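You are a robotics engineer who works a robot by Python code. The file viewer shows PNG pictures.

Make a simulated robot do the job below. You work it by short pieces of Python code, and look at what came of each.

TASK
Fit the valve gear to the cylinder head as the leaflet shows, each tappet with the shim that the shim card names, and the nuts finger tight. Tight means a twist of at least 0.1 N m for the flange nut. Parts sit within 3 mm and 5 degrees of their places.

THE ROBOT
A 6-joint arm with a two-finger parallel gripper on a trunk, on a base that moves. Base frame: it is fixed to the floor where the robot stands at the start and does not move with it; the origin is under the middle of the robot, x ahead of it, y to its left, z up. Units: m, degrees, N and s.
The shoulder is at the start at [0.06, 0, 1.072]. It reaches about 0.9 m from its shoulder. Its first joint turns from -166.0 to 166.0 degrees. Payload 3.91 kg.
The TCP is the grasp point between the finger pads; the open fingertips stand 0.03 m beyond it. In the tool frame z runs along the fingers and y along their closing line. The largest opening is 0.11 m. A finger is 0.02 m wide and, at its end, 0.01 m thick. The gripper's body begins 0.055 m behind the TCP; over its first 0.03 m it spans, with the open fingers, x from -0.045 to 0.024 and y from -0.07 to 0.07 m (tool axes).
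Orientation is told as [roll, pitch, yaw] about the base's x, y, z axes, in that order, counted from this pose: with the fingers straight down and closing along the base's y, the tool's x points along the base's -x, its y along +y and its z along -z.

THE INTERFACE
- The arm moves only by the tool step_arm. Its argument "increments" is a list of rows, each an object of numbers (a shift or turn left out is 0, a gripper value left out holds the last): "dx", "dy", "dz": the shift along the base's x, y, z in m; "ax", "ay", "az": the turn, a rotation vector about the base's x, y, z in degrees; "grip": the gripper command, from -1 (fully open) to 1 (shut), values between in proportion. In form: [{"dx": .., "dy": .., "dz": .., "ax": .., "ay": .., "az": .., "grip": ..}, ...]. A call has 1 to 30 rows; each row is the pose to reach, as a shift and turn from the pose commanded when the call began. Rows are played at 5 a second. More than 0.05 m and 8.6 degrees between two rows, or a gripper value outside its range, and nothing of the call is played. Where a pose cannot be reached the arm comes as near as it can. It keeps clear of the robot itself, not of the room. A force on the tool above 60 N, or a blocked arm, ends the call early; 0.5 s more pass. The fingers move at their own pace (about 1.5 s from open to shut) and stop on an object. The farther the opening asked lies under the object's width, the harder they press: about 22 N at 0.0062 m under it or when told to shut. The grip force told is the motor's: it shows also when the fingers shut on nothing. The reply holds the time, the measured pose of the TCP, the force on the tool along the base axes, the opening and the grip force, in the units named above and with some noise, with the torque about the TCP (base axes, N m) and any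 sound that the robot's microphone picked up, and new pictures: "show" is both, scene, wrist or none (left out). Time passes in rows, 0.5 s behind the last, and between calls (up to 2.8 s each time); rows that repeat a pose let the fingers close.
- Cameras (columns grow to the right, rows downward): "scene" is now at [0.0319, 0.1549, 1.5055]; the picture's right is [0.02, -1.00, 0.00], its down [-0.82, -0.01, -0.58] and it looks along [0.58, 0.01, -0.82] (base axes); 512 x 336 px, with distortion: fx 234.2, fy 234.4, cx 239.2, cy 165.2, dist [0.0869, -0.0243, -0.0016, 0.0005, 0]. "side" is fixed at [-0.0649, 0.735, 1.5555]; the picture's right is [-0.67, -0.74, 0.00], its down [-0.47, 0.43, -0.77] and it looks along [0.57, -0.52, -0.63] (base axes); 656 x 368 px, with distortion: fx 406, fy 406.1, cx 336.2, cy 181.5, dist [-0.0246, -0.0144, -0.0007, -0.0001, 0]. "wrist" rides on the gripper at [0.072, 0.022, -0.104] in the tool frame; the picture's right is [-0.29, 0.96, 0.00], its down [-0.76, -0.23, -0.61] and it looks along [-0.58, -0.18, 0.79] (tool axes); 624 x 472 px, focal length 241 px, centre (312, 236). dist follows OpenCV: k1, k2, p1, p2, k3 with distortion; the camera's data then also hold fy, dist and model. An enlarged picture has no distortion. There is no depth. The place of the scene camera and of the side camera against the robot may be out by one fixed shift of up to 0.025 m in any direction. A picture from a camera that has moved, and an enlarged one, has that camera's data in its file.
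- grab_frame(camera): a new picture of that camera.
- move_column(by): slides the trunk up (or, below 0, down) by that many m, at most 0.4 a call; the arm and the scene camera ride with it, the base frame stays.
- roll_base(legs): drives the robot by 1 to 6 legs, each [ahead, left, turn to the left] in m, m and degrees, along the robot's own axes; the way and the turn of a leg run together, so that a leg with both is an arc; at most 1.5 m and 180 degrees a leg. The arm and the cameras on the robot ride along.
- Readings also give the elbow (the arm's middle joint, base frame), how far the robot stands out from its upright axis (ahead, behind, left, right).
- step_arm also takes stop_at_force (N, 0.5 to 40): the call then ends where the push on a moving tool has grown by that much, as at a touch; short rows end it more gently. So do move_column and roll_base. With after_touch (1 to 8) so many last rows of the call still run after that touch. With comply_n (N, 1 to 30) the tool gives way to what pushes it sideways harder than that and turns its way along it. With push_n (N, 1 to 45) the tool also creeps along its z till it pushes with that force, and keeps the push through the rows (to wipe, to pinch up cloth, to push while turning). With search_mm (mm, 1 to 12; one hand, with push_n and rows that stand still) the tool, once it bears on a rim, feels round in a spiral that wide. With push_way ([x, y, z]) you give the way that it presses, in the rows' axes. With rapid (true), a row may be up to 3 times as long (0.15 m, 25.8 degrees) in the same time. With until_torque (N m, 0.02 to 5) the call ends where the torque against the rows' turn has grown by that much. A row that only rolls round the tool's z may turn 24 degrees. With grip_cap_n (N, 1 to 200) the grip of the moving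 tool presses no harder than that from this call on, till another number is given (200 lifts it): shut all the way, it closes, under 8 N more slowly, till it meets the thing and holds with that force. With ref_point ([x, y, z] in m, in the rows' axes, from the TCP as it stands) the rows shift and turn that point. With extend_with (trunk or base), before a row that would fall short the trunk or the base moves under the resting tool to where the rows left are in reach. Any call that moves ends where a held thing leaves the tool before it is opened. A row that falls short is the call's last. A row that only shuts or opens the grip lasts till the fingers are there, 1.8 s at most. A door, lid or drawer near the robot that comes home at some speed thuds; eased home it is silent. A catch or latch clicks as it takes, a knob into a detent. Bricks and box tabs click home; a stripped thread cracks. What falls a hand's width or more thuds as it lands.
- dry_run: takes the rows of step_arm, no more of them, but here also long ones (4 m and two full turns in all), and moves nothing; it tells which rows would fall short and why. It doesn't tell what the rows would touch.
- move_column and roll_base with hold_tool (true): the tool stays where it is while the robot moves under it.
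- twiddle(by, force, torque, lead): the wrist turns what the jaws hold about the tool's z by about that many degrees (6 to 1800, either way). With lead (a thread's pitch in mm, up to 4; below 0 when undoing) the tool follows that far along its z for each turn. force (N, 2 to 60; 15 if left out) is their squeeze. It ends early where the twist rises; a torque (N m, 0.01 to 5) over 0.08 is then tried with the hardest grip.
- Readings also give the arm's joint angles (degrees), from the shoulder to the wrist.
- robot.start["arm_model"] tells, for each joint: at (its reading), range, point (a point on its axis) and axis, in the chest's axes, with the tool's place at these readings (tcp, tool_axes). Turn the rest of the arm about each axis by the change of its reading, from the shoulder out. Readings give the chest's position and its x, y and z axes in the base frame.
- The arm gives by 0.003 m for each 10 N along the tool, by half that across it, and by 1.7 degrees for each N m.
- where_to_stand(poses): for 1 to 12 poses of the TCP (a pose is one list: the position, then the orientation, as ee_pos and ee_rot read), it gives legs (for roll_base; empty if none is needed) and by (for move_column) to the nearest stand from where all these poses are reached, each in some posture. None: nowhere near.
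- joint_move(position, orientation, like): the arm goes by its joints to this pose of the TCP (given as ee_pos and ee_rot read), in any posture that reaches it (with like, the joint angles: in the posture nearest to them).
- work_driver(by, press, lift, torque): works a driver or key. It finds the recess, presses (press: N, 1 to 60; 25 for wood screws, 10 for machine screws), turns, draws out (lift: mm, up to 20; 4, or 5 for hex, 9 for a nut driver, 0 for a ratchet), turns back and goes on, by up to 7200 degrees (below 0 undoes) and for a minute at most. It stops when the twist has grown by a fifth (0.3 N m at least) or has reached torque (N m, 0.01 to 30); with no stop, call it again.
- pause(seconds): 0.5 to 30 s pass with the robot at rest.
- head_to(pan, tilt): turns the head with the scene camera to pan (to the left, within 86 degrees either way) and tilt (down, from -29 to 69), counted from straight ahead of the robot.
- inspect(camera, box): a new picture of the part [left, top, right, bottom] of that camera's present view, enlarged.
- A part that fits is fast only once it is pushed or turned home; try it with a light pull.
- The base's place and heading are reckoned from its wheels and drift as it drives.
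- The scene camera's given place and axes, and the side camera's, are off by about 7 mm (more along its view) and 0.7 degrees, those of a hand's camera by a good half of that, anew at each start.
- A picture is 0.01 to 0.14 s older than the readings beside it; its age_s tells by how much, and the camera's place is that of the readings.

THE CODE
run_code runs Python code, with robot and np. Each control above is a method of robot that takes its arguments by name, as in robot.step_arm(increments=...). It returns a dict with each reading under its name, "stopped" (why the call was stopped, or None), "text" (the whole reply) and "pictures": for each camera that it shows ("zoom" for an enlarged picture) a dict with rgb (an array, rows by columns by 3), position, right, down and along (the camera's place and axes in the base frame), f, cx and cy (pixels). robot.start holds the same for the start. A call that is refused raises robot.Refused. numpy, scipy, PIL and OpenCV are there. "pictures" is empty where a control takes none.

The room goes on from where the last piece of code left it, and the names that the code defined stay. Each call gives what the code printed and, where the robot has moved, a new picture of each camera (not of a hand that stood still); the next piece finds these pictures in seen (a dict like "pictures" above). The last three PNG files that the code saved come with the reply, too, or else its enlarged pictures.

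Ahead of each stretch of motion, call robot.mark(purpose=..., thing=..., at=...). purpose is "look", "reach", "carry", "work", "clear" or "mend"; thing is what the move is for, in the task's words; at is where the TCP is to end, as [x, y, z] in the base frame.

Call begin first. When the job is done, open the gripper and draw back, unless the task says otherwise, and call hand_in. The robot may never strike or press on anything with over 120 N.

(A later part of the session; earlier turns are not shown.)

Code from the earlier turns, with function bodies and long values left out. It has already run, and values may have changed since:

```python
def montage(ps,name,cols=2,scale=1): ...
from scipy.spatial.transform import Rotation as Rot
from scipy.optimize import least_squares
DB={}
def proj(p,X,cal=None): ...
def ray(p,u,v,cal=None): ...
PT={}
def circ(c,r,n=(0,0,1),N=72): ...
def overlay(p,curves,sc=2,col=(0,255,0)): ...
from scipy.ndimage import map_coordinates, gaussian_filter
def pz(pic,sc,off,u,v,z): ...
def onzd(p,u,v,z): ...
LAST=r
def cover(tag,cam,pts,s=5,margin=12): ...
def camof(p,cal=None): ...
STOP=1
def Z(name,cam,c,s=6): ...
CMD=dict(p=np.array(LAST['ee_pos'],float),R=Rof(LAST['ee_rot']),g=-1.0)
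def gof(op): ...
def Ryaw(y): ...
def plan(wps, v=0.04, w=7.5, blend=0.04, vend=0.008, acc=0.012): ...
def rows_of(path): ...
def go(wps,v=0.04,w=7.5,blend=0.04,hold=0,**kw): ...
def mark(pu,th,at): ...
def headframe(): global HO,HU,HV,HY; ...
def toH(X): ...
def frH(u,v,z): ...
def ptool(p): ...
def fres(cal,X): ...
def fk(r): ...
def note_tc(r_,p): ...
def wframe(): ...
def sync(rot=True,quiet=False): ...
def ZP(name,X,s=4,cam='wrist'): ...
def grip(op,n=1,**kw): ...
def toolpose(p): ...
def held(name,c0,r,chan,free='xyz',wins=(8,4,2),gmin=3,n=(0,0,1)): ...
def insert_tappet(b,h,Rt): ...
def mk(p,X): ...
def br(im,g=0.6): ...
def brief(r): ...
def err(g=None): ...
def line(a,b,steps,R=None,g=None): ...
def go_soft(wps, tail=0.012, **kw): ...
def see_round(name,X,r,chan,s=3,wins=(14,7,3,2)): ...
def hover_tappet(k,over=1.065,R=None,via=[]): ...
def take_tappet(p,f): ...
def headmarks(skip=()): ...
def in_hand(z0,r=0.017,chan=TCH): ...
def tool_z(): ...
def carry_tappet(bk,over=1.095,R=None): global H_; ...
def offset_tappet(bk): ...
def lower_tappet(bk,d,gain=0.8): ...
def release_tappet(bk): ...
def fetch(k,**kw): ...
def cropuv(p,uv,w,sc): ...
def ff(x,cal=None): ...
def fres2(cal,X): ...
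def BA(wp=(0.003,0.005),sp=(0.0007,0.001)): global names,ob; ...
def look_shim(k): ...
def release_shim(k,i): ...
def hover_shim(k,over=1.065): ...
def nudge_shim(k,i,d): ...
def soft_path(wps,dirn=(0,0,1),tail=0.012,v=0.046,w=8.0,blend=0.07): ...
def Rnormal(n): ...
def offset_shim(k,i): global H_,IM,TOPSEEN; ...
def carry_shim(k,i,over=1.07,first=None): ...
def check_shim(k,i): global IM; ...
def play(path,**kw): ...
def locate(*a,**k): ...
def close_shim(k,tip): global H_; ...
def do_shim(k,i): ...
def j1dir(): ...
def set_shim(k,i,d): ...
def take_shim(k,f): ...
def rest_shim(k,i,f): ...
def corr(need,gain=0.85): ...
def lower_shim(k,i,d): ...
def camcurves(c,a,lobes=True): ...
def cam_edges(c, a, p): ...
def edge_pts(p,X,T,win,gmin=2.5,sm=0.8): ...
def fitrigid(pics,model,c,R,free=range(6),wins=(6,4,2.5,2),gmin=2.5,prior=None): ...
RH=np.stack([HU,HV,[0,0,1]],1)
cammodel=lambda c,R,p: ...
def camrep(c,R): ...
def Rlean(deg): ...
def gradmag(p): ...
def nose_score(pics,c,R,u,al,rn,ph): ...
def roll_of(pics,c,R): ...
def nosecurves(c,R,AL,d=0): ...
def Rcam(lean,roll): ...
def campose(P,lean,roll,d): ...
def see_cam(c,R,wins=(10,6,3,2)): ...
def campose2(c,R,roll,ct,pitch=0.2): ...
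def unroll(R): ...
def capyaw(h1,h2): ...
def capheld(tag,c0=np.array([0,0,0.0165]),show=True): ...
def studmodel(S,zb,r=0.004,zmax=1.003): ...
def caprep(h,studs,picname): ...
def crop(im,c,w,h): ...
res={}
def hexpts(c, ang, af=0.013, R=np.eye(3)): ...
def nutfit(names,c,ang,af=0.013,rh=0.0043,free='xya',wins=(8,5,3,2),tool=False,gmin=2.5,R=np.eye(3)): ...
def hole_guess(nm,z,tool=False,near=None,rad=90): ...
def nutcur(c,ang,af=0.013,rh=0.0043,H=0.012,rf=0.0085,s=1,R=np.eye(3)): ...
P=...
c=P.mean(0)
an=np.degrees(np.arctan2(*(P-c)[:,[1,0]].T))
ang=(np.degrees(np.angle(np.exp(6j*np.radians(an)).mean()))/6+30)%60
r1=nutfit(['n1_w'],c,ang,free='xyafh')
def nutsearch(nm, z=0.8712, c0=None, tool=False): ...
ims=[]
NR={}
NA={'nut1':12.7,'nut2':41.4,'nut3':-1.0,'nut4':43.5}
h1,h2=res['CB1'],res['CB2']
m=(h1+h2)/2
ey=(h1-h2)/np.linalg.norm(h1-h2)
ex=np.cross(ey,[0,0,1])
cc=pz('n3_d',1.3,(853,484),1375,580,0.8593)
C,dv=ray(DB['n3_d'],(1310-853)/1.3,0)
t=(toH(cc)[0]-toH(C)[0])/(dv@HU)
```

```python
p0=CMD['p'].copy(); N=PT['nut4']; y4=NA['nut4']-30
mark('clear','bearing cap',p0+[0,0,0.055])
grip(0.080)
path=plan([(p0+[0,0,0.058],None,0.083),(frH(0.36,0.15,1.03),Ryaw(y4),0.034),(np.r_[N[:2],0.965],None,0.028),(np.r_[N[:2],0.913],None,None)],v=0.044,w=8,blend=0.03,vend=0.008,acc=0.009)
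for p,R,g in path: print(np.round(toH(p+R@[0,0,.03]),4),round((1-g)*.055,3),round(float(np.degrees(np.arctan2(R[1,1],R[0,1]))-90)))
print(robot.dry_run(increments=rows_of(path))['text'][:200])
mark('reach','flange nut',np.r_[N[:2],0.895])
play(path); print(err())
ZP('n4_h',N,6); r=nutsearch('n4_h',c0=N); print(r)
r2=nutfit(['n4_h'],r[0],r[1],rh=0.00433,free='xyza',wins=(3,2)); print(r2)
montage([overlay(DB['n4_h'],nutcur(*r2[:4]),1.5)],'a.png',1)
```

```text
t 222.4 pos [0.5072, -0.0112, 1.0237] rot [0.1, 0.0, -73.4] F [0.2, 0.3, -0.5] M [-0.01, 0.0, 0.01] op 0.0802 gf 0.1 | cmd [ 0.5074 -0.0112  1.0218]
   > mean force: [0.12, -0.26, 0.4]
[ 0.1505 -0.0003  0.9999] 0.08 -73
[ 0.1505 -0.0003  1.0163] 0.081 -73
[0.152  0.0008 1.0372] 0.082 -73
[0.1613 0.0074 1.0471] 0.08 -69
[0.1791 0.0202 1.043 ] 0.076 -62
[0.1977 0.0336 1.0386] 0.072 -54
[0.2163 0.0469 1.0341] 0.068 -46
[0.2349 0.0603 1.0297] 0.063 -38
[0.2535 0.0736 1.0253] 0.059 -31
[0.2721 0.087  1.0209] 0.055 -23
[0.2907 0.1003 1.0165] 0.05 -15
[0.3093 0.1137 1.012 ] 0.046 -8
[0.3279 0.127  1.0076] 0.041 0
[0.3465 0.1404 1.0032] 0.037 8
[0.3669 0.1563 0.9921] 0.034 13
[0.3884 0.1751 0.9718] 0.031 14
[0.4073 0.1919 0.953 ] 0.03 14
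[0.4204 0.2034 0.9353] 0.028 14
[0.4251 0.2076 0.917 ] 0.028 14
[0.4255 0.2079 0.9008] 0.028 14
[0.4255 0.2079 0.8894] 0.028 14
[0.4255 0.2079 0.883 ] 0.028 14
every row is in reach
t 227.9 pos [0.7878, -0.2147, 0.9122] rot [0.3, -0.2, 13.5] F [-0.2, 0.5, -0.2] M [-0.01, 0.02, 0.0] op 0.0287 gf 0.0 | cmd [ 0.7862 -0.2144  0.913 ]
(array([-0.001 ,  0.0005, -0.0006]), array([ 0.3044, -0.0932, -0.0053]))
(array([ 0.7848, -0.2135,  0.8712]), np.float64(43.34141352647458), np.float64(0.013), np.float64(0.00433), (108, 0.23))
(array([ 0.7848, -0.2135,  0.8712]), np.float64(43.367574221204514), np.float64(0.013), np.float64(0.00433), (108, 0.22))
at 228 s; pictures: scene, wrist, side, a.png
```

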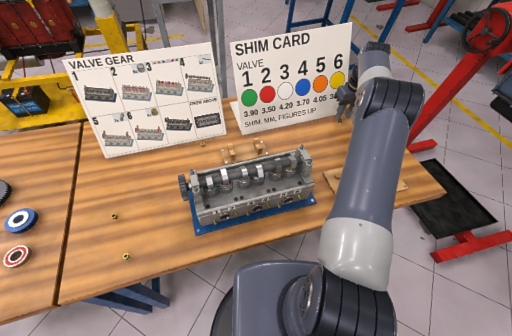

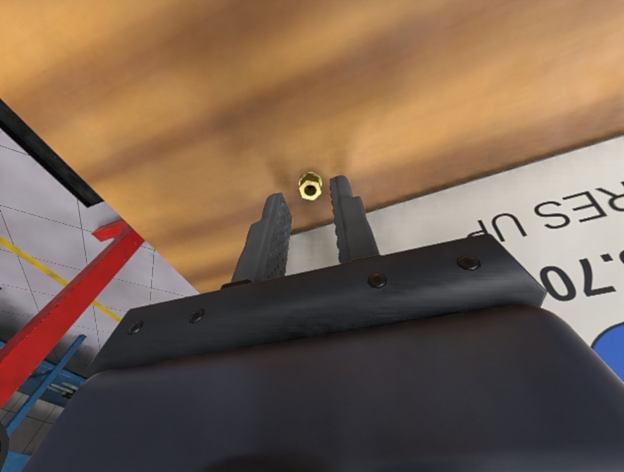

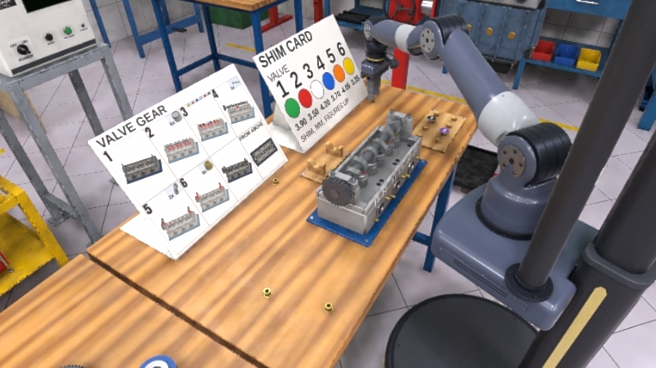

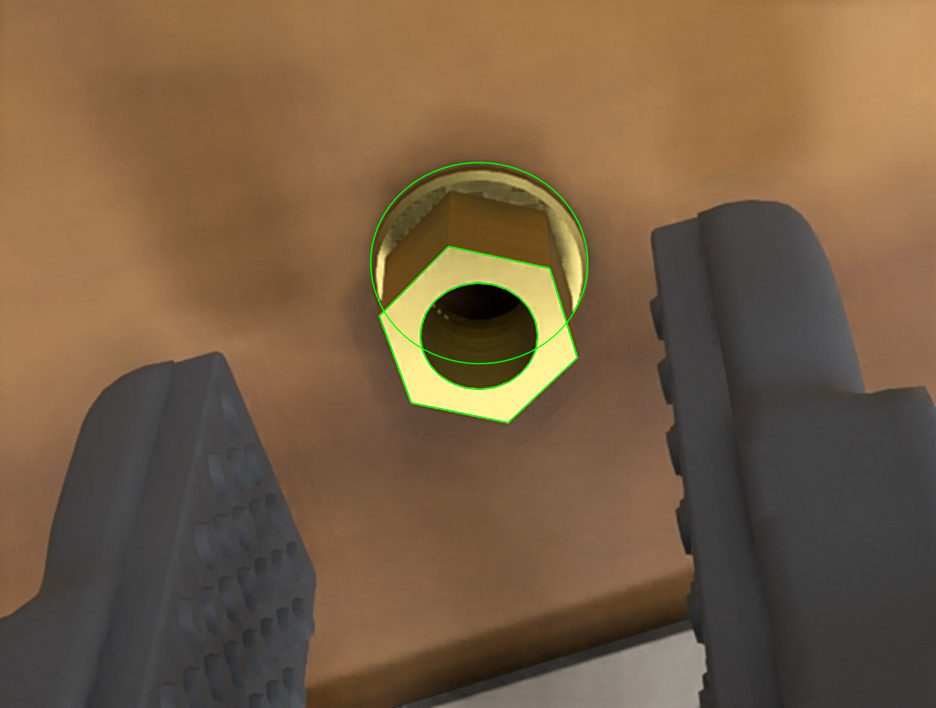

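```python
def nutpick(nm,r,ztop=0.0238):
    tp,tR=toolpose(DB[nm]); ct=tR.T@(r[0]-tp); print('nut in tool',np.round(ct*1000,2))
    yaw=np.degrees(np.arctan2(tR[1,1],tR[0,1])); da=(r[1]-yaw+30)%60-30; print('flat err',round(da,2))
    assert np.hypot(*ct[:2])<0.004 and abs(da)<8
    d=r[0]-(tp+tR@[0,0,ztop]); tgt=CMD['p']+d; Rn=Rot.from_rotvec([0,0,np.radians(da)]).as_matrix()@CMD['R']
    mark('reach','flange nut',tgt)
    p0=CMD['p'].copy(); path=[(np.r_[(p0+(tgt-p0)*min(1,s*1.6))[:2],p0[2]+d[2]*s],Rn,gof(0.022)) for s in(0.26,0.52,0.76,0.92,1.0)]
    return play(path,stop_at_force=4)
def nutheld(tag,c0=(0,0,0.0238),ang=90,free='xyza',wins=(12,8,5,3,2),show='a.png'):
    g=wframe(); tp,tR=toolpose(g); ZP(tag,tp+tR@(np.array(c0)+[0,0,0.004]),6)
    r=nutfit([tag],np.array(c0,float),ang,rh=0.00433,free=free,wins=wins,tool=True); print('nut in tool',np.round(r[0]*1000,2),'ang',round(r[1],1),r[4])
    if show: montage([overlay(ptool(DB[tag]),nutcur(*r[:4],s=-1),1.5)],show,1)
    return r
r=nutpick('n4_h',r2)
if not r['stopped']:
    h=nutheld('n4_g')
```

```text
nut in tool [ 0.41  0.31 41.18]
flat err -0.13
t 229.3 pos [0.7856, -0.2148, 0.8964] rot [0.3, -0.1, 13.5] F [0.1, 0.3, 0.2] M [0.0, 0.03, 0.0] op 0.022 gf 0.1 | cmd [ 0.7858 -0.2141  0.8956]
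nut in tool [-0.48 -0.4  24.23] ang 90.0 (108, 0.21)
at 229 s; pictures: scene, wrist, side, a.png
```

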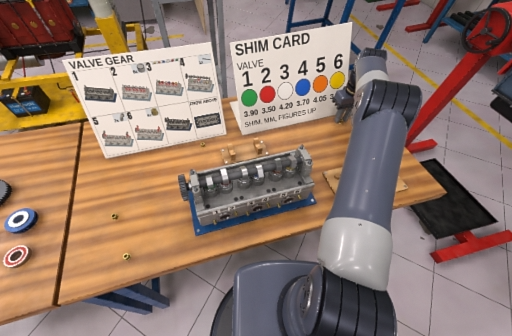

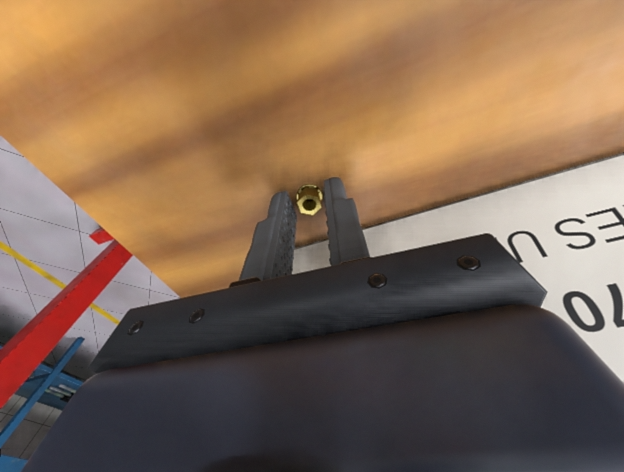

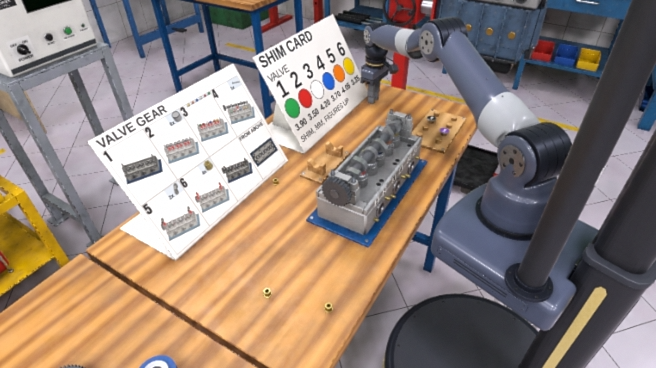

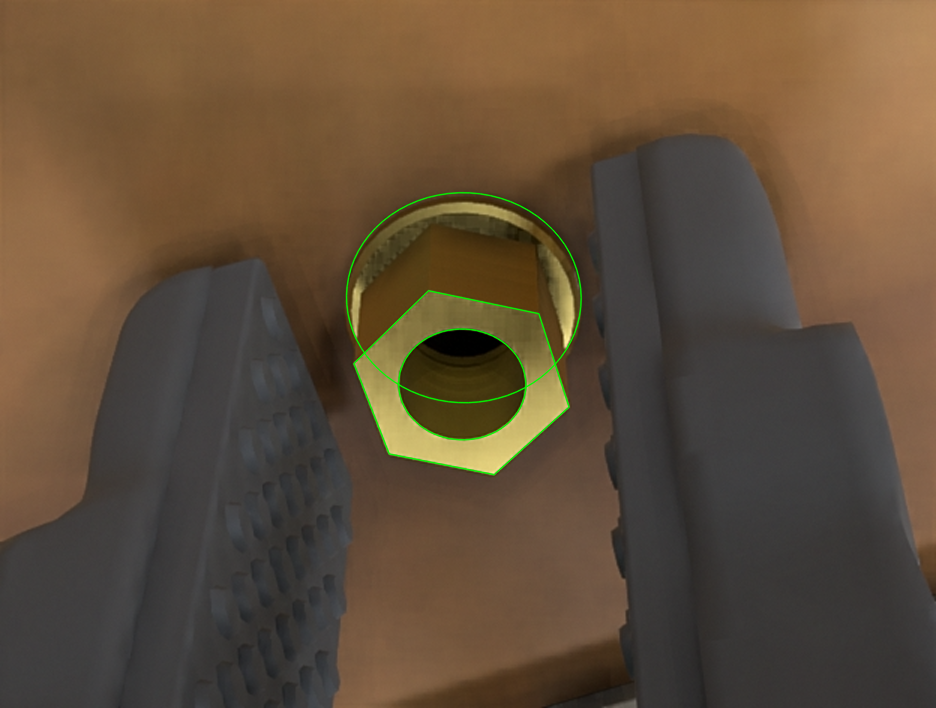

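```python
def nutclose(h,ztop=0.0238,k=0.8):
    e=CMD['R']@((h[0]-[0,0,ztop])*[k,k*0.5,k]); p=CMD['p']+e
    return play([(p,CMD['R'],gof(0.016)),(p,CMD['R'],gof(0.006)),(p,CMD['R'],gof(0.006))])
nutclose(h)
h=nutheld('n4_g2')
```

```text
t 230.5 pos [0.7856, -0.215, 0.8966] rot [0.3, -0.1, 13.5] F [0.7, 0.0, 2.9] M [0.0, -0.01, 0.01] op 0.0127 gf 15.3 | cmd [ 0.7862 -0.2142  0.8953]
   > mean force: [-0.08, 0.51, 2.51]
nut in tool [-0.73 -0.02 24.56] ang 89.9 (86, 0.24)
at 231 s; pictures: scene, wrist, side, a.png
```

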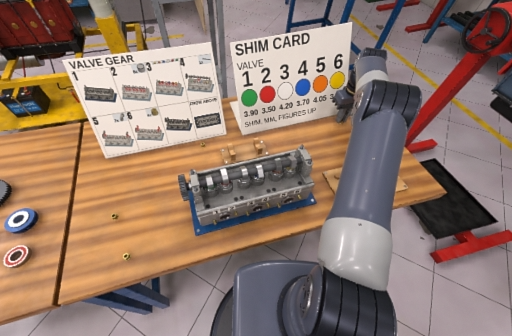

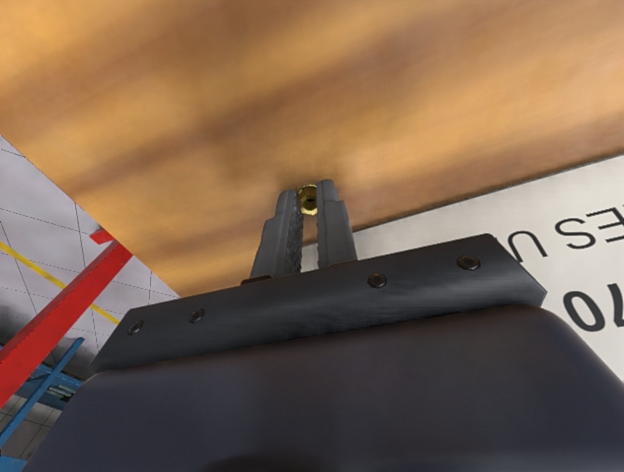

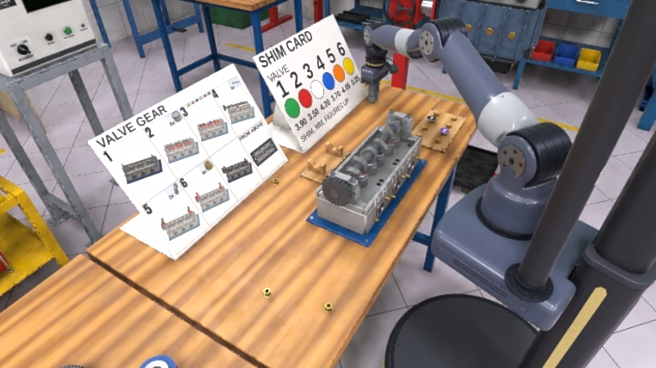

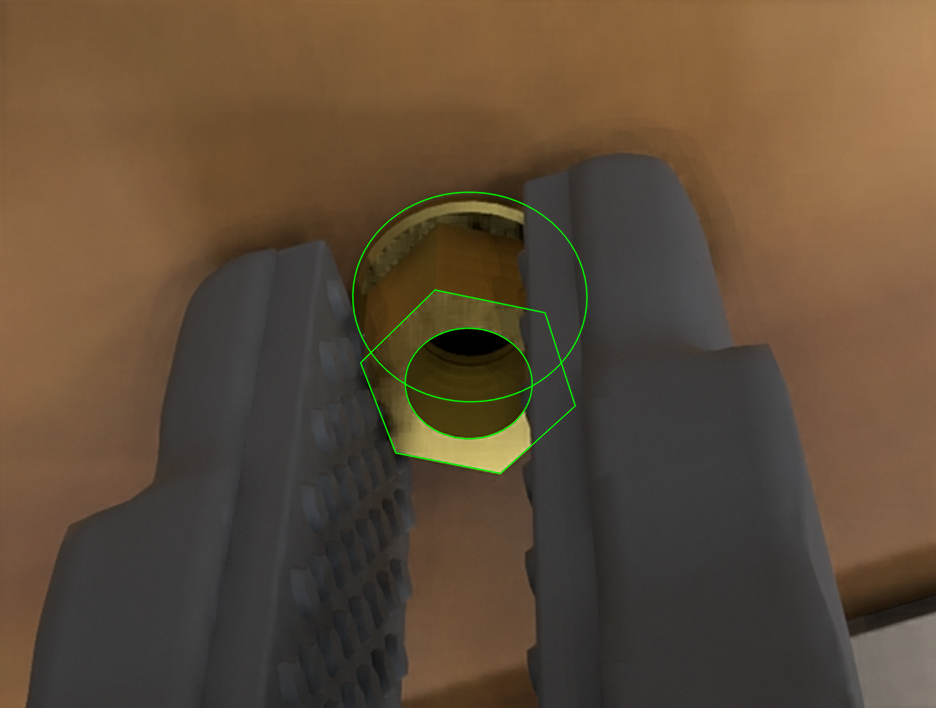

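```python
def nutcarry(h,stud,yaw,via,gap=0.004):
    S=PT[stud]; R=Ryaw(yaw); nb=h[0]+[0,0,0.012]; hov=S+[0,0,gap]-R@nb; p0=CMD['p'].copy()
    path=soft_path([(p0+[0,0,0.05],None,None)]+via+[(np.r_[hov[:2],1.083],R,None),(hov,None,None)],tail=0.009,v=0.045,w=8.2,blend=0.05)
    for p,R_,g in path: print(np.round(toH(p+R_@nb),4),round(float(np.degrees(np.arctan2(R_[1,1],R_[0,1]))-90)%360),end=' | ')
    t=robot.dry_run(increments=rows_of(path))['text'][:200]; print(len(path),t); assert t.startswith('every')
    mark('carry','flange nut',hov-[0,0,gap])
    return play(path)
def nutrep(h,stud,tag):
    tp,tR=toolpose(DB[tag]); nb=tp+tR@(h[0]+[0,0,0.012]); d=nb-PT[stud]
    print('nut foot - stud top (u,v,z mm)',np.round(d@RH*1000,2),'tilt',np.round(np.degrees(RH.T@tR[:,2])[:2],2)); return nb,d
nutcarry(h,'SRF',107,[(frH(0.33,0.13,1.03),Ryaw(40),None)])
nms=locate('L%d'%STOP,headmarks()); print(err())
h=nutheld('n4_c',c0=h[0],show=None,wins=(6,4,2))
nb,d=nutrep(h,'SRF','n4_c')
S=PT['SRF']; a=ZP('n4_cd',S,6,'side'); b=ZP('n4_cs',S,6,'scene')
cur=[circ(nb,0.0085),circ(nb+[0,0,0.012],0.00433),circ(S,0.004),circ(S-[0,0,0.0105],0.004)]
montage([overlay(DB['n4_c'],cur,1.5)]+[crop(overlay(p,cur,6),(proj(p,S)+.5)*6,350,350) for p in(a,)],'a.png',2)
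```

```text
[0.4253 0.2087 0.8684] 13 | [0.4251 0.2085 0.8894] 13 | [0.4158 0.2009 0.9159] 16 | [0.3893 0.1793 0.9407] 23 | [0.3611 0.1563 0.9657] 31 | [0.3344 0.1357 0.9864] 39 | [0.3108 0.1197 0.9988] 47 | [0.2894 0.107  1.0054] 55 | [0.2681 0.0945 1.0118] 63 | [0.2467 0.082  1.0182] 71 | [0.2254 0.0694 1.0245] 79 | [0.2042 0.0569 1.0308] 87 | [0.1854 0.0458 1.0364] 94 | [0.17   0.0367 1.0411] 100 | [0.1578 0.0296 1.0447] 105 | [0.1521 0.0262 1.0401] 107 | [0.152  0.0261 1.0291] 107 | [0.152  0.0261 1.0246] 107 | [0.152  0.0261 1.0216] 107 | [0.152  0.0261 1.0201] 107 | 20 every row is in reach
t 234.8 pos [0.5332, -0.0059, 1.0568] rot [0.1, -0.1, 107.2] F [0.0, -0.2, 0.1] M [-0.01, 0.01, 0.03] op 0.0127 gf 15.3 | cmd [ 0.5333 -0.0058  1.0566]
marks ['N4', 'N5', 'PFR', 'PNR'] corr [-0.15  0.68 -0.33  0.17  0.05 -0.2 ] med 0.14
(array([0.0004, 0.0003, 0.0008]), array([0.1938, 0.0846, 0.3537]))
nut in tool [-0.55  0.02 24.39] ang 90.2 (83, 0.24)
nut foot - stud top (u,v,z mm) [-0.12  0.4   4.96] tilt [-0.21 -0.03]
at 235 s; pictures: scene, wrist, side, a.png
```

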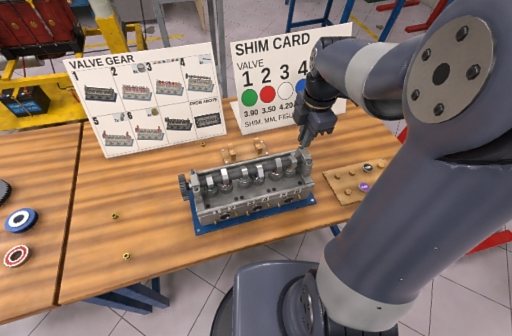

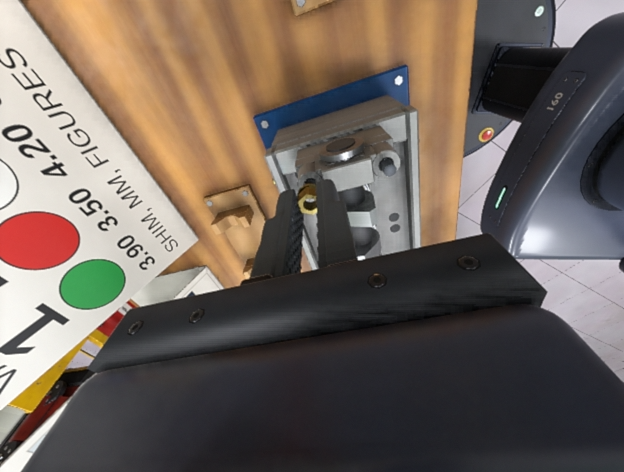

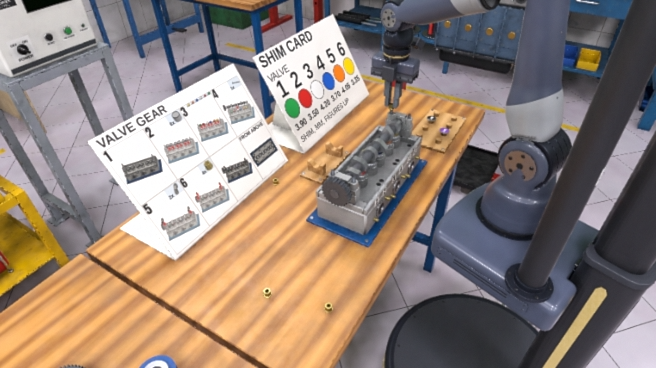

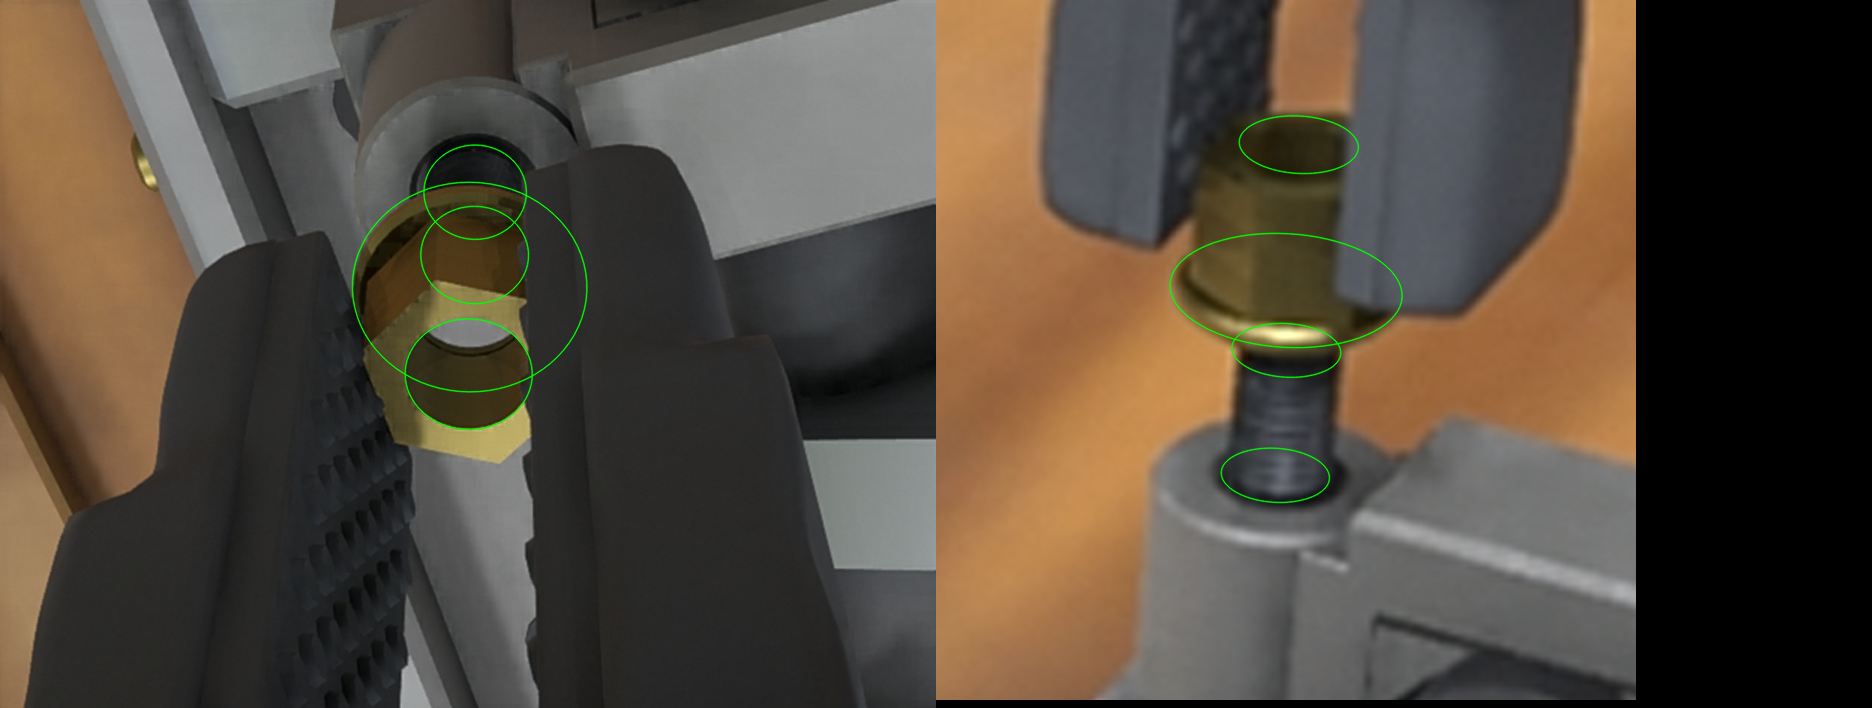

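```python
def nutdown(d,F=3,depth=0.009):
    p0=CMD['p'].copy(); a0=p0-np.r_[d[:2],0]; dz=np.arange(0.0015,d[2]+depth,0.0015)
    mark('carry','flange nut',a0-[0,0,d[2]+0.002])
    return play([(a0-[0,0,x],CMD['R'],CMD['g']) for x in dz],stop_at_force=F)
zc0=CMD['p'][2]; ez0=err()[0][2]
r=nutdown(d)
nms=locate('L%d'%STOP,headmarks()); print(err())
h=nutheld('n4_t',c0=h[0],show=None,wins=(6,4,2))
nb,d=nutrep(h,'SRF','n4_t')
a=ZP('n4_td',S,6,'side')
cur=[circ(nb,0.0085),circ(nb+[0,0,0.012],0.00433),circ(S,0.004),circ(S-[0,0,0.0105],0.004)]
montage([overlay(DB['n4_t'],cur,1.5)]+[crop(overlay(p,cur,6),(proj(p,S)+.5)*6,350,350) for p in(a,)],'a.png',2)
```

```text
t 236.6 pos [0.5329, -0.0068, 1.052] rot [0.0, 0.0, 107.2] F [2.1, -0.9, -0.7] M [-0.03, -0.04, -0.01] op 0.0127 gf 15.3 | cmd [ 0.533  -0.006   1.0518]
   > stopped in row 6: the force on the tool changed by as much as was asked; the commanded pose now lies on the row's line, as far along as the tool got
marks ['N4', 'N5', 'PFR', 'PNR'] corr [ 0.67 -0.32  0.27  0.01 -0.2   0.08] med 0.11
(array([-0.0004,  0.0001,  0.    ]), array([ 0.1969, -0.0276,  0.2979]))
nut in tool [-0.68 -0.05 24.6 ] ang 90.1 (86, 0.2)
nut foot - stud top (u,v,z mm) [-0.17 -0.63 -0.84] tilt [-0.18  0.08]
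at 237 s; pictures: scene, wrist, side, a.png
```

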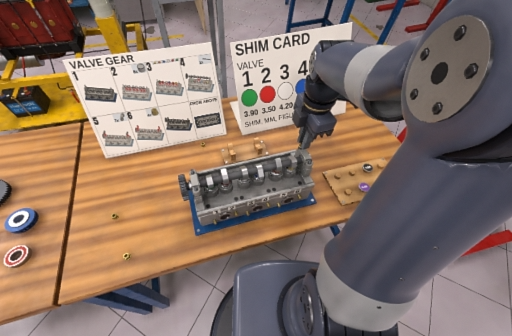

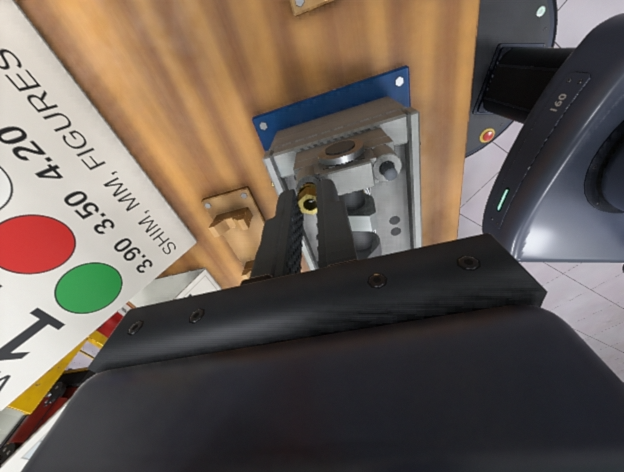

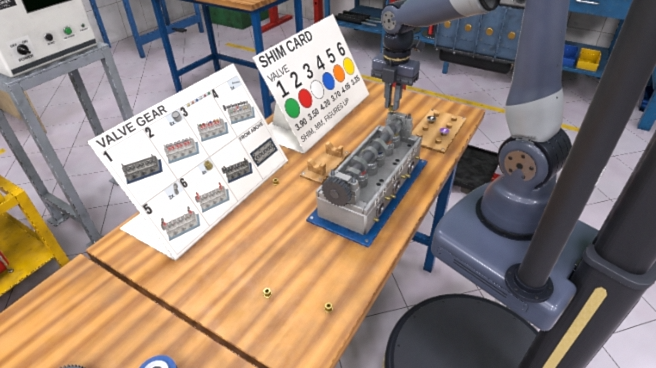

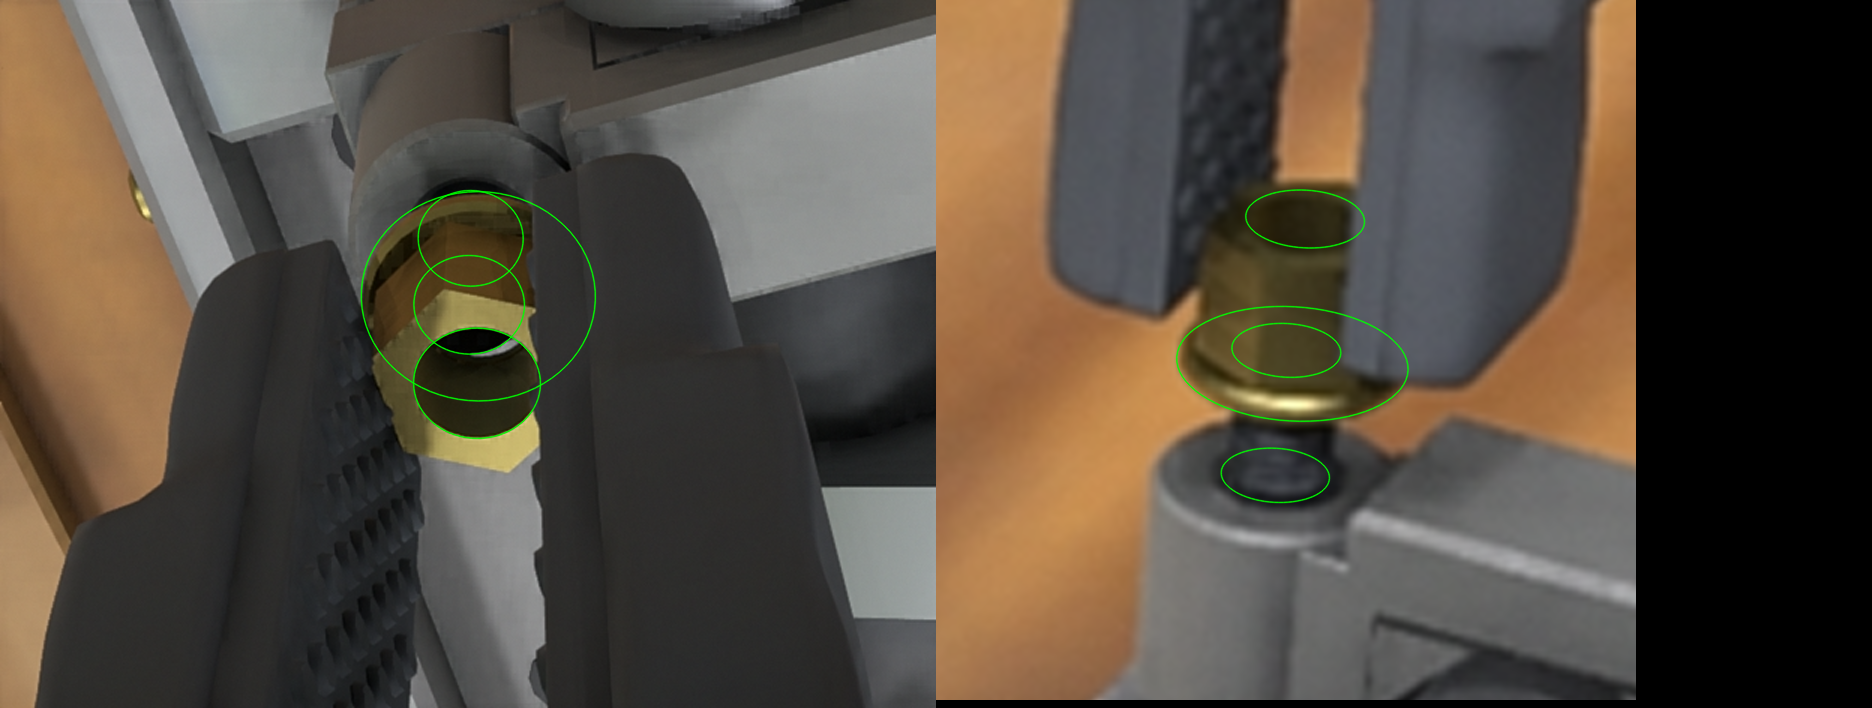

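```python
def spin(total,shift=np.zeros(3),ref=None,step=24,lead=0.0,pre=2,**kw):
    # clockwise (seen from above) roll about the vertical through ref
    global LAST,STOP
    n=int(np.ceil(abs(total)/step)); A=[0]*pre+list(np.linspace(0,total,n+1)[1:])
    rows=[dict(dx=float(shift[0]),dy=float(shift[1]),dz=float(shift[2]-lead*a/360),az=float(-a),grip=CMD['g']) for a in A]
    if ref is not None: kw['ref_point']=[float(x) for x in ref]
    r=robot.step_arm(increments=rows,**kw); LAST=r; STOP+=1
    tot=total
    if r['stopped']:
        y0=np.degrees(np.arctan2(CMD['R'][1,1],CMD['R'][0,1]))-90; tot=(y0-r['ee_rot'][2])%360
    Q=Rot.from_rotvec([0,0,-np.radians(tot)]).as_matrix(); rf=np.zeros(3) if ref is None else np.asarray(ref)
    CMD['p']=CMD['p']+shift+rf-Q@rf-[0,0,lead*tot/360]; CMD['R']=Q@CMD['R']
    if 'push_n' in kw: CMD['p'][2]=r['ee_pos'][2]
    brief(r); return r
ref=CMD['R']@np.array([-0.0006,0,0.0]); sh=-np.r_[d[:2],0]*0.7
mark('work','flange nut',CMD['p']+sh-[0,0,0.002])
r=spin(240,shift=sh,ref=ref,step=20,push_n=4,until_torque=0.12)
print(r['text'])
nms=locate('L%d'%STOP,headmarks()); print(err())
h=nutheld('n4_u',c0=h[0],show=None,wins=(6,4,2))
nb,d=nutrep(h,'SRF','n4_u')
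a=ZP('n4_ud',S,6,'side')
cur=[circ(nb,0.0085),circ(nb+[0,0,0.012],0.00433),circ(S,0.004),circ(S-[0,0,0.0105],0.004)]
montage([overlay(DB['n4_u'],cur,1.5)]+[crop(overlay(p,cur,6),(proj(p,S)+.5)*6,350,350) for p in(a,)],'a.png',2)
```

```text
t 239.8 pos [0.5334, -0.0043, 1.0483] rot [0.4, 0.0, -133.0] F [2.1, -1.8, 3.4] M [-0.03, -0.06, 0.03] op 0.0127 gf 15.4 | cmd [ 0.5337 -0.005   1.0483]
time_s: 239.8
ee_pos: [0.5334, -0.0043, 1.0483]
ee_rot: [0.4, 0.0, -133.0]
ft_force: [2.1, -1.8, 3.4]
moment: [-0.03, -0.06, 0.03]
opening: 0.0127
grasp_force: 15.4
joint angles: [0.0, 19.4, 0.0, 96.3, -0.2, 63.9, 133.0]
elbow: [0.2413, -0.0049, 1.4246]
joints allow a turn about the tool's z of: [40.0, -300.0]
trunk travel left (down, up): [-0.512, 0.078]
robot x, y, heading: [0.0887, -0.004, 0.3]
stands out: [0.534, 0.296, 0.296, 0.296]
chest position: [0.0893, -0.0035, 1.072]
chest axes: [[1.0, 0.0, -0.0005], [0.0, 1.0, -0.0003], [0.0005, 0.0003, 1.0]]
head pan, tilt: [1.0, 54.6]
marks ['F2', 'F3', 'F4', 'F5', 'F6', 'PFR'] corr [-0.19 -1.41 -0.96 -0.44 -0.29 -0.26] med 0.2
(array([-0.0002,  0.0002, -0.0012]), array([-0.2603, -0.2891,  0.1933]))
nut in tool [-0.37  0.01 24.8 ] ang 89.5 (84, 0.22)
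nut foot - stud top (u,v,z mm) [ 0.21  0.23 -5.79] tilt [0.33 0.2 ]
at 240 s; pictures: scene, wrist, side, a.png
```

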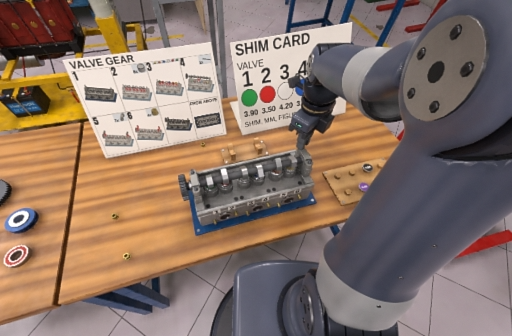

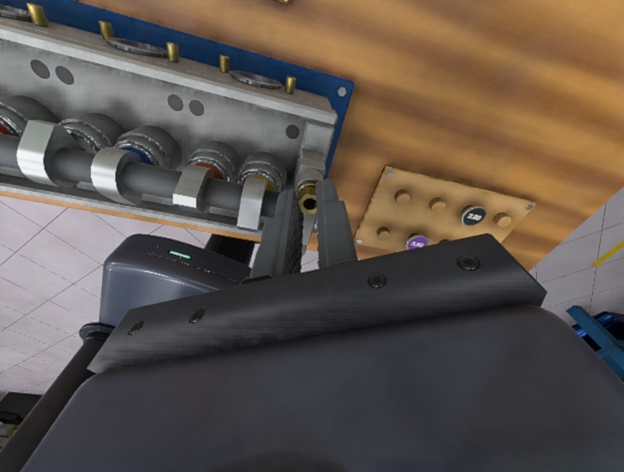

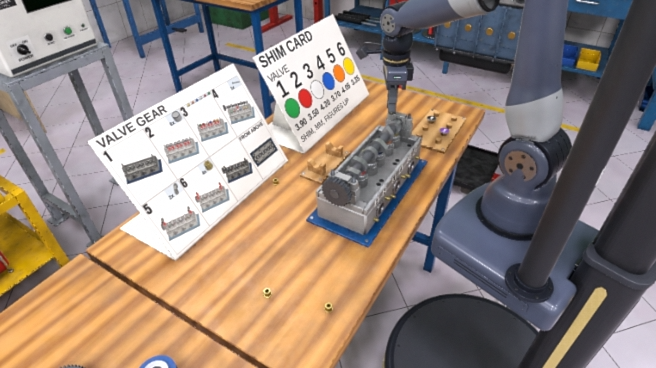

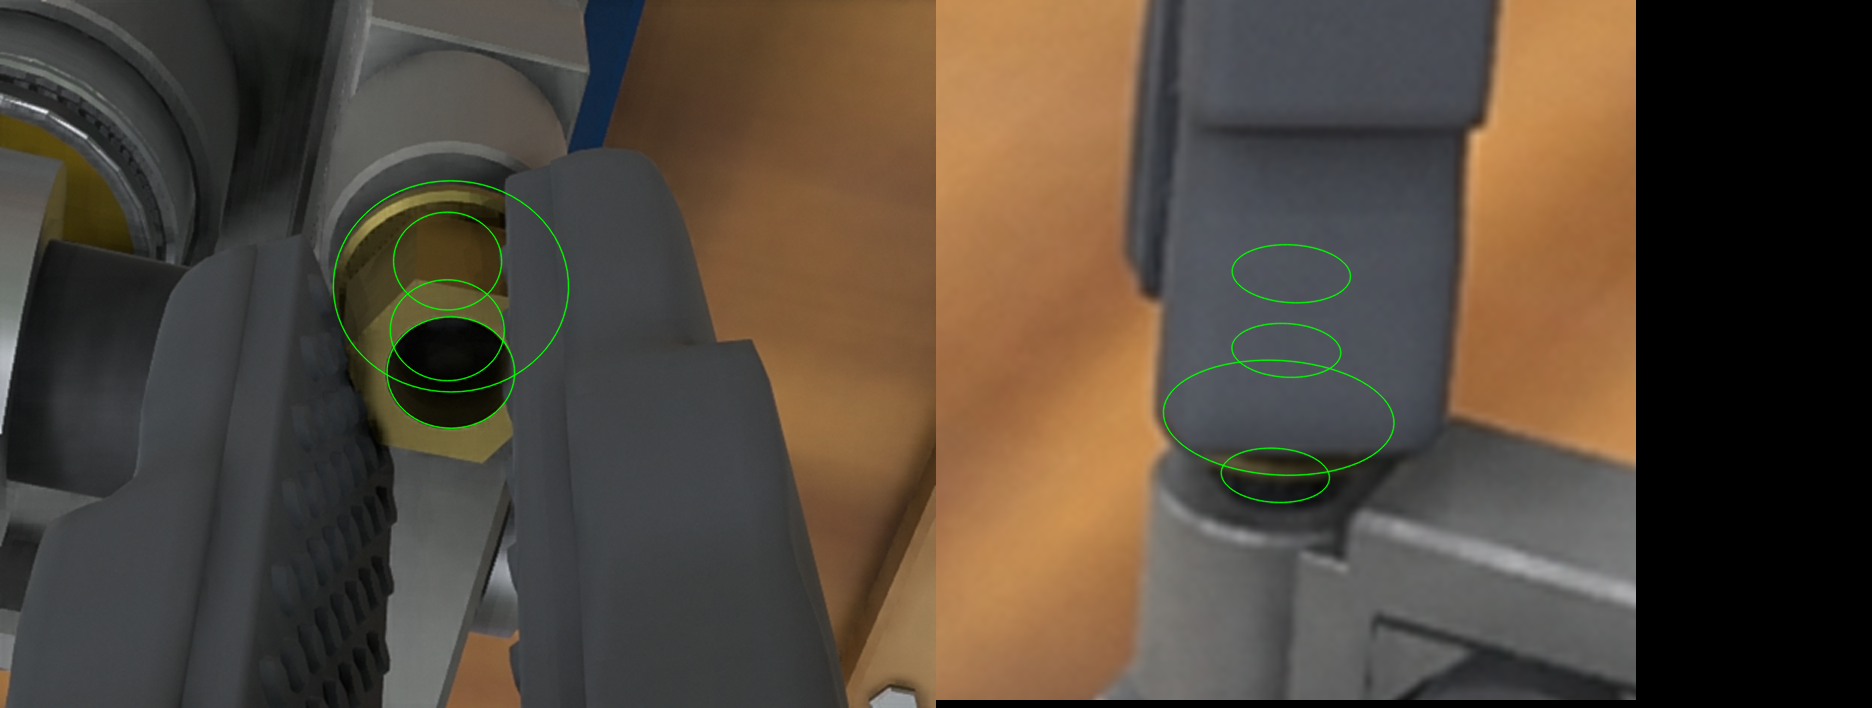

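```python
def twid(**kw):
    global LAST,STOP
    r=robot.twiddle(**kw); LAST=r; STOP+=1
    print(' | '.join(l for l in r['text'].split('\n') if not l.startswith(('chest','stands','elbow','head','trunk','robot x'))))
    CMD['p']=np.array(r['ee_pos'],float); CMD['R']=Ryaw(r['ee_rot'][2]); CMD['g']=gof(r['opening']); return r
def nutlook(tag,stud,z0):
    nms=locate('L%d'%STOP,headmarks()); S=PT[stud]; ZP(tag,np.r_[S[:2],z0-0.004],6)
    best=None
    for z in z0+np.array([-0.002,-0.001,0,0.001,0.002]):
        for a in np.arange(0,60,10.):
            r=nutfit([tag],np.r_[S[:2],z],a,rh=0.00433,free='za',wins=(8,5,3,2)); sc=r[4][0]/(r[4][1]+0.3)
            if best is None or sc>best[0]: best=(sc,r)
    r0=best[1]; r=nutfit([tag],r0[0],r0[1],rh=0.00433,free='xyza',wins=(4,3,2)); tp,tR=toolpose(DB[tag])
    print('on axis: top z %.4f ang %.1f'%(r0[0][2],r0[1]%60),r0[4],'| free: off',np.round((r[0]-S)@RH*1000,2),'z %.4f'%r[0][2],r[4],'| nut in tool',np.round(tR.T@(r[0]-tp)*1000,2),'tool z %.4f'%tp[2],'axis off (u,v)',np.round((tp+tR@[0,0,0.027]-S)@RH*1000,2)[:2])
    a=ZP(tag+'d',S,6,'side'); cur=nutcur(*r[:4])
    montage([overlay(DB[tag],cur,1.5),crop(overlay(a,[],6),(proj(a,S-[0,0,0.005])+.5)*6,400,350)],'a.png',2); return r
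mark('work','flange nut',CMD['p']-[0,0,0.005])
r=twid(by=720,force=15,torque=0.18,lead=1.25)
nr=nutlook('n4_v','SRF',1.0197)
```

```text
time_s: 282.9 | ee_pos: [0.5324, -0.0066, 1.0447] | ee_rot: [0.0, -0.5, -133.9] | ft_force: [0.2, -0.1, -0.6] | mean force: [-0.57, -0.31, -0.15] | moment: [-0.01, 0.02, -0.01] | opening: 0.0215 | grasp_force: 0.1 | joint angles: [0.1, 19.9, 0.0, 96.1, -0.3, 64.3, 134.0] | fingers rolled: 720.0 | strokes: 5
marks ['F2', 'F3', 'F4', 'F5', 'F6', 'PFR'] corr [ 0.79 -1.39 -0.68 -0.77 -0.38 -0.9 ] med 0.24
on axis: top z 1.0194 ang 16.7 (48, 0.4) | free: off [0.22 0.25 3.73] z 1.0198 (108, 0.02) | nut in tool [ 0.4   0.08 24.67] tool z 1.0445 axis off (u,v) [ 0.36 -0.16]
at 283 s; pictures: scene, wrist, side, a.png
```

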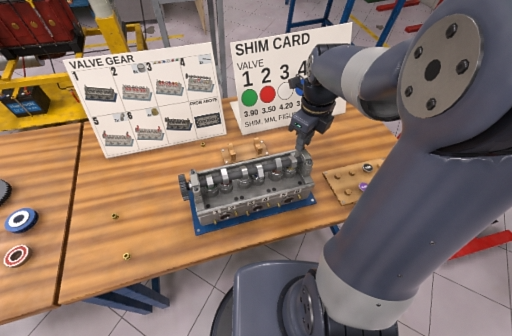

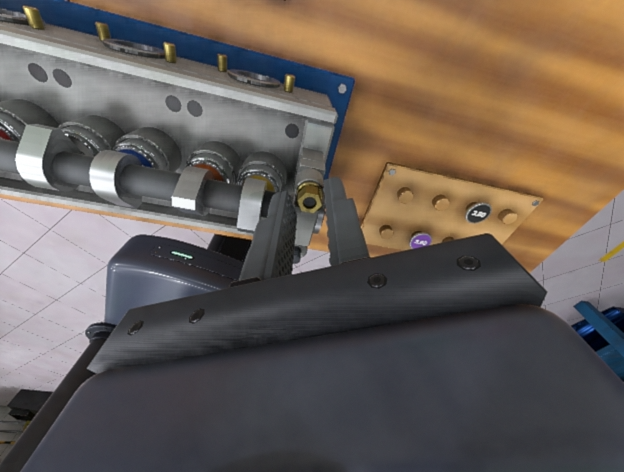

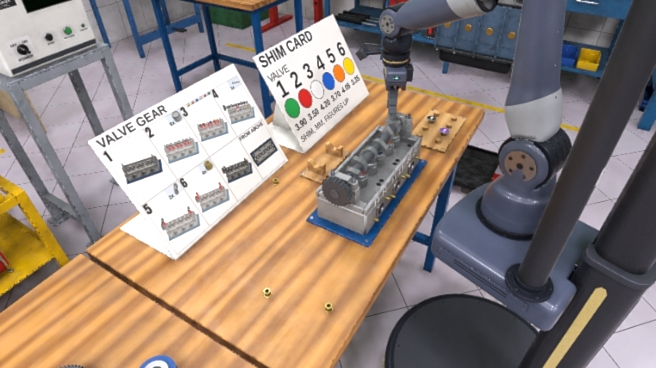

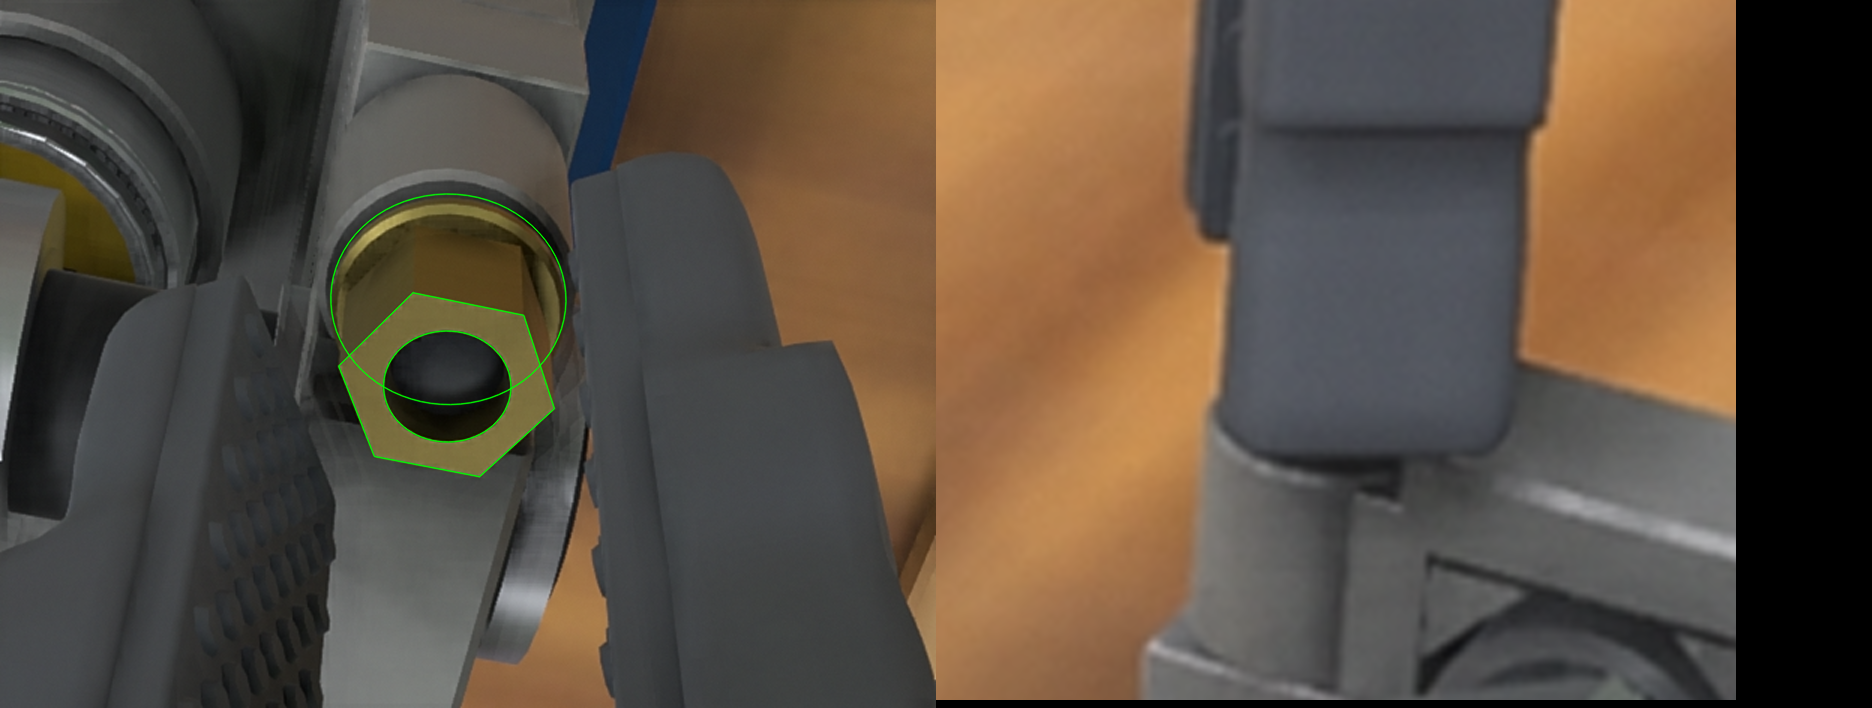

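```python
mark('work','flange nut',CMD['p']-[0,0,0.0025])
r=twid(by=1080,force=15,torque=0.18,lead=1.25)
nr=nutlook('n4_x','SRF',1.0174)
```

```text
time_s: 351.0 | ee_pos: [0.5329, -0.0062, 1.044] | ee_rot: [-0.6, -0.8, -133.6] | ft_force: [0.0, -1.2, 0.3] | mean force: [-0.53, -0.08, 0.19] | moment: [-0.02, 0.0, -0.03] | opening: 0.0215 | grasp_force: 0.0 | joint angles: [0.3, 20.3, 0.0, 95.8, -0.2, 64.8, 133.4] | fingers rolled: 1080.0 | strokes: 7
marks ['F2', 'F3', 'F4', 'F5', 'F6', 'PFR'] corr [-0.08 -1.3   0.93 -0.49 -0.18 -0.32] med 0.2
on axis: top z 1.0176 ang 6.0 (53, 0.42) | free: off [0.2  0.26 2.06] z 1.0181 (108, 0.24) | nut in tool [ 1.43 -0.26 25.15] tool z 1.0433 axis off (u,v) [ 1.13 -0.89]
at 351 s; pictures: scene, wrist, side, a.png
```

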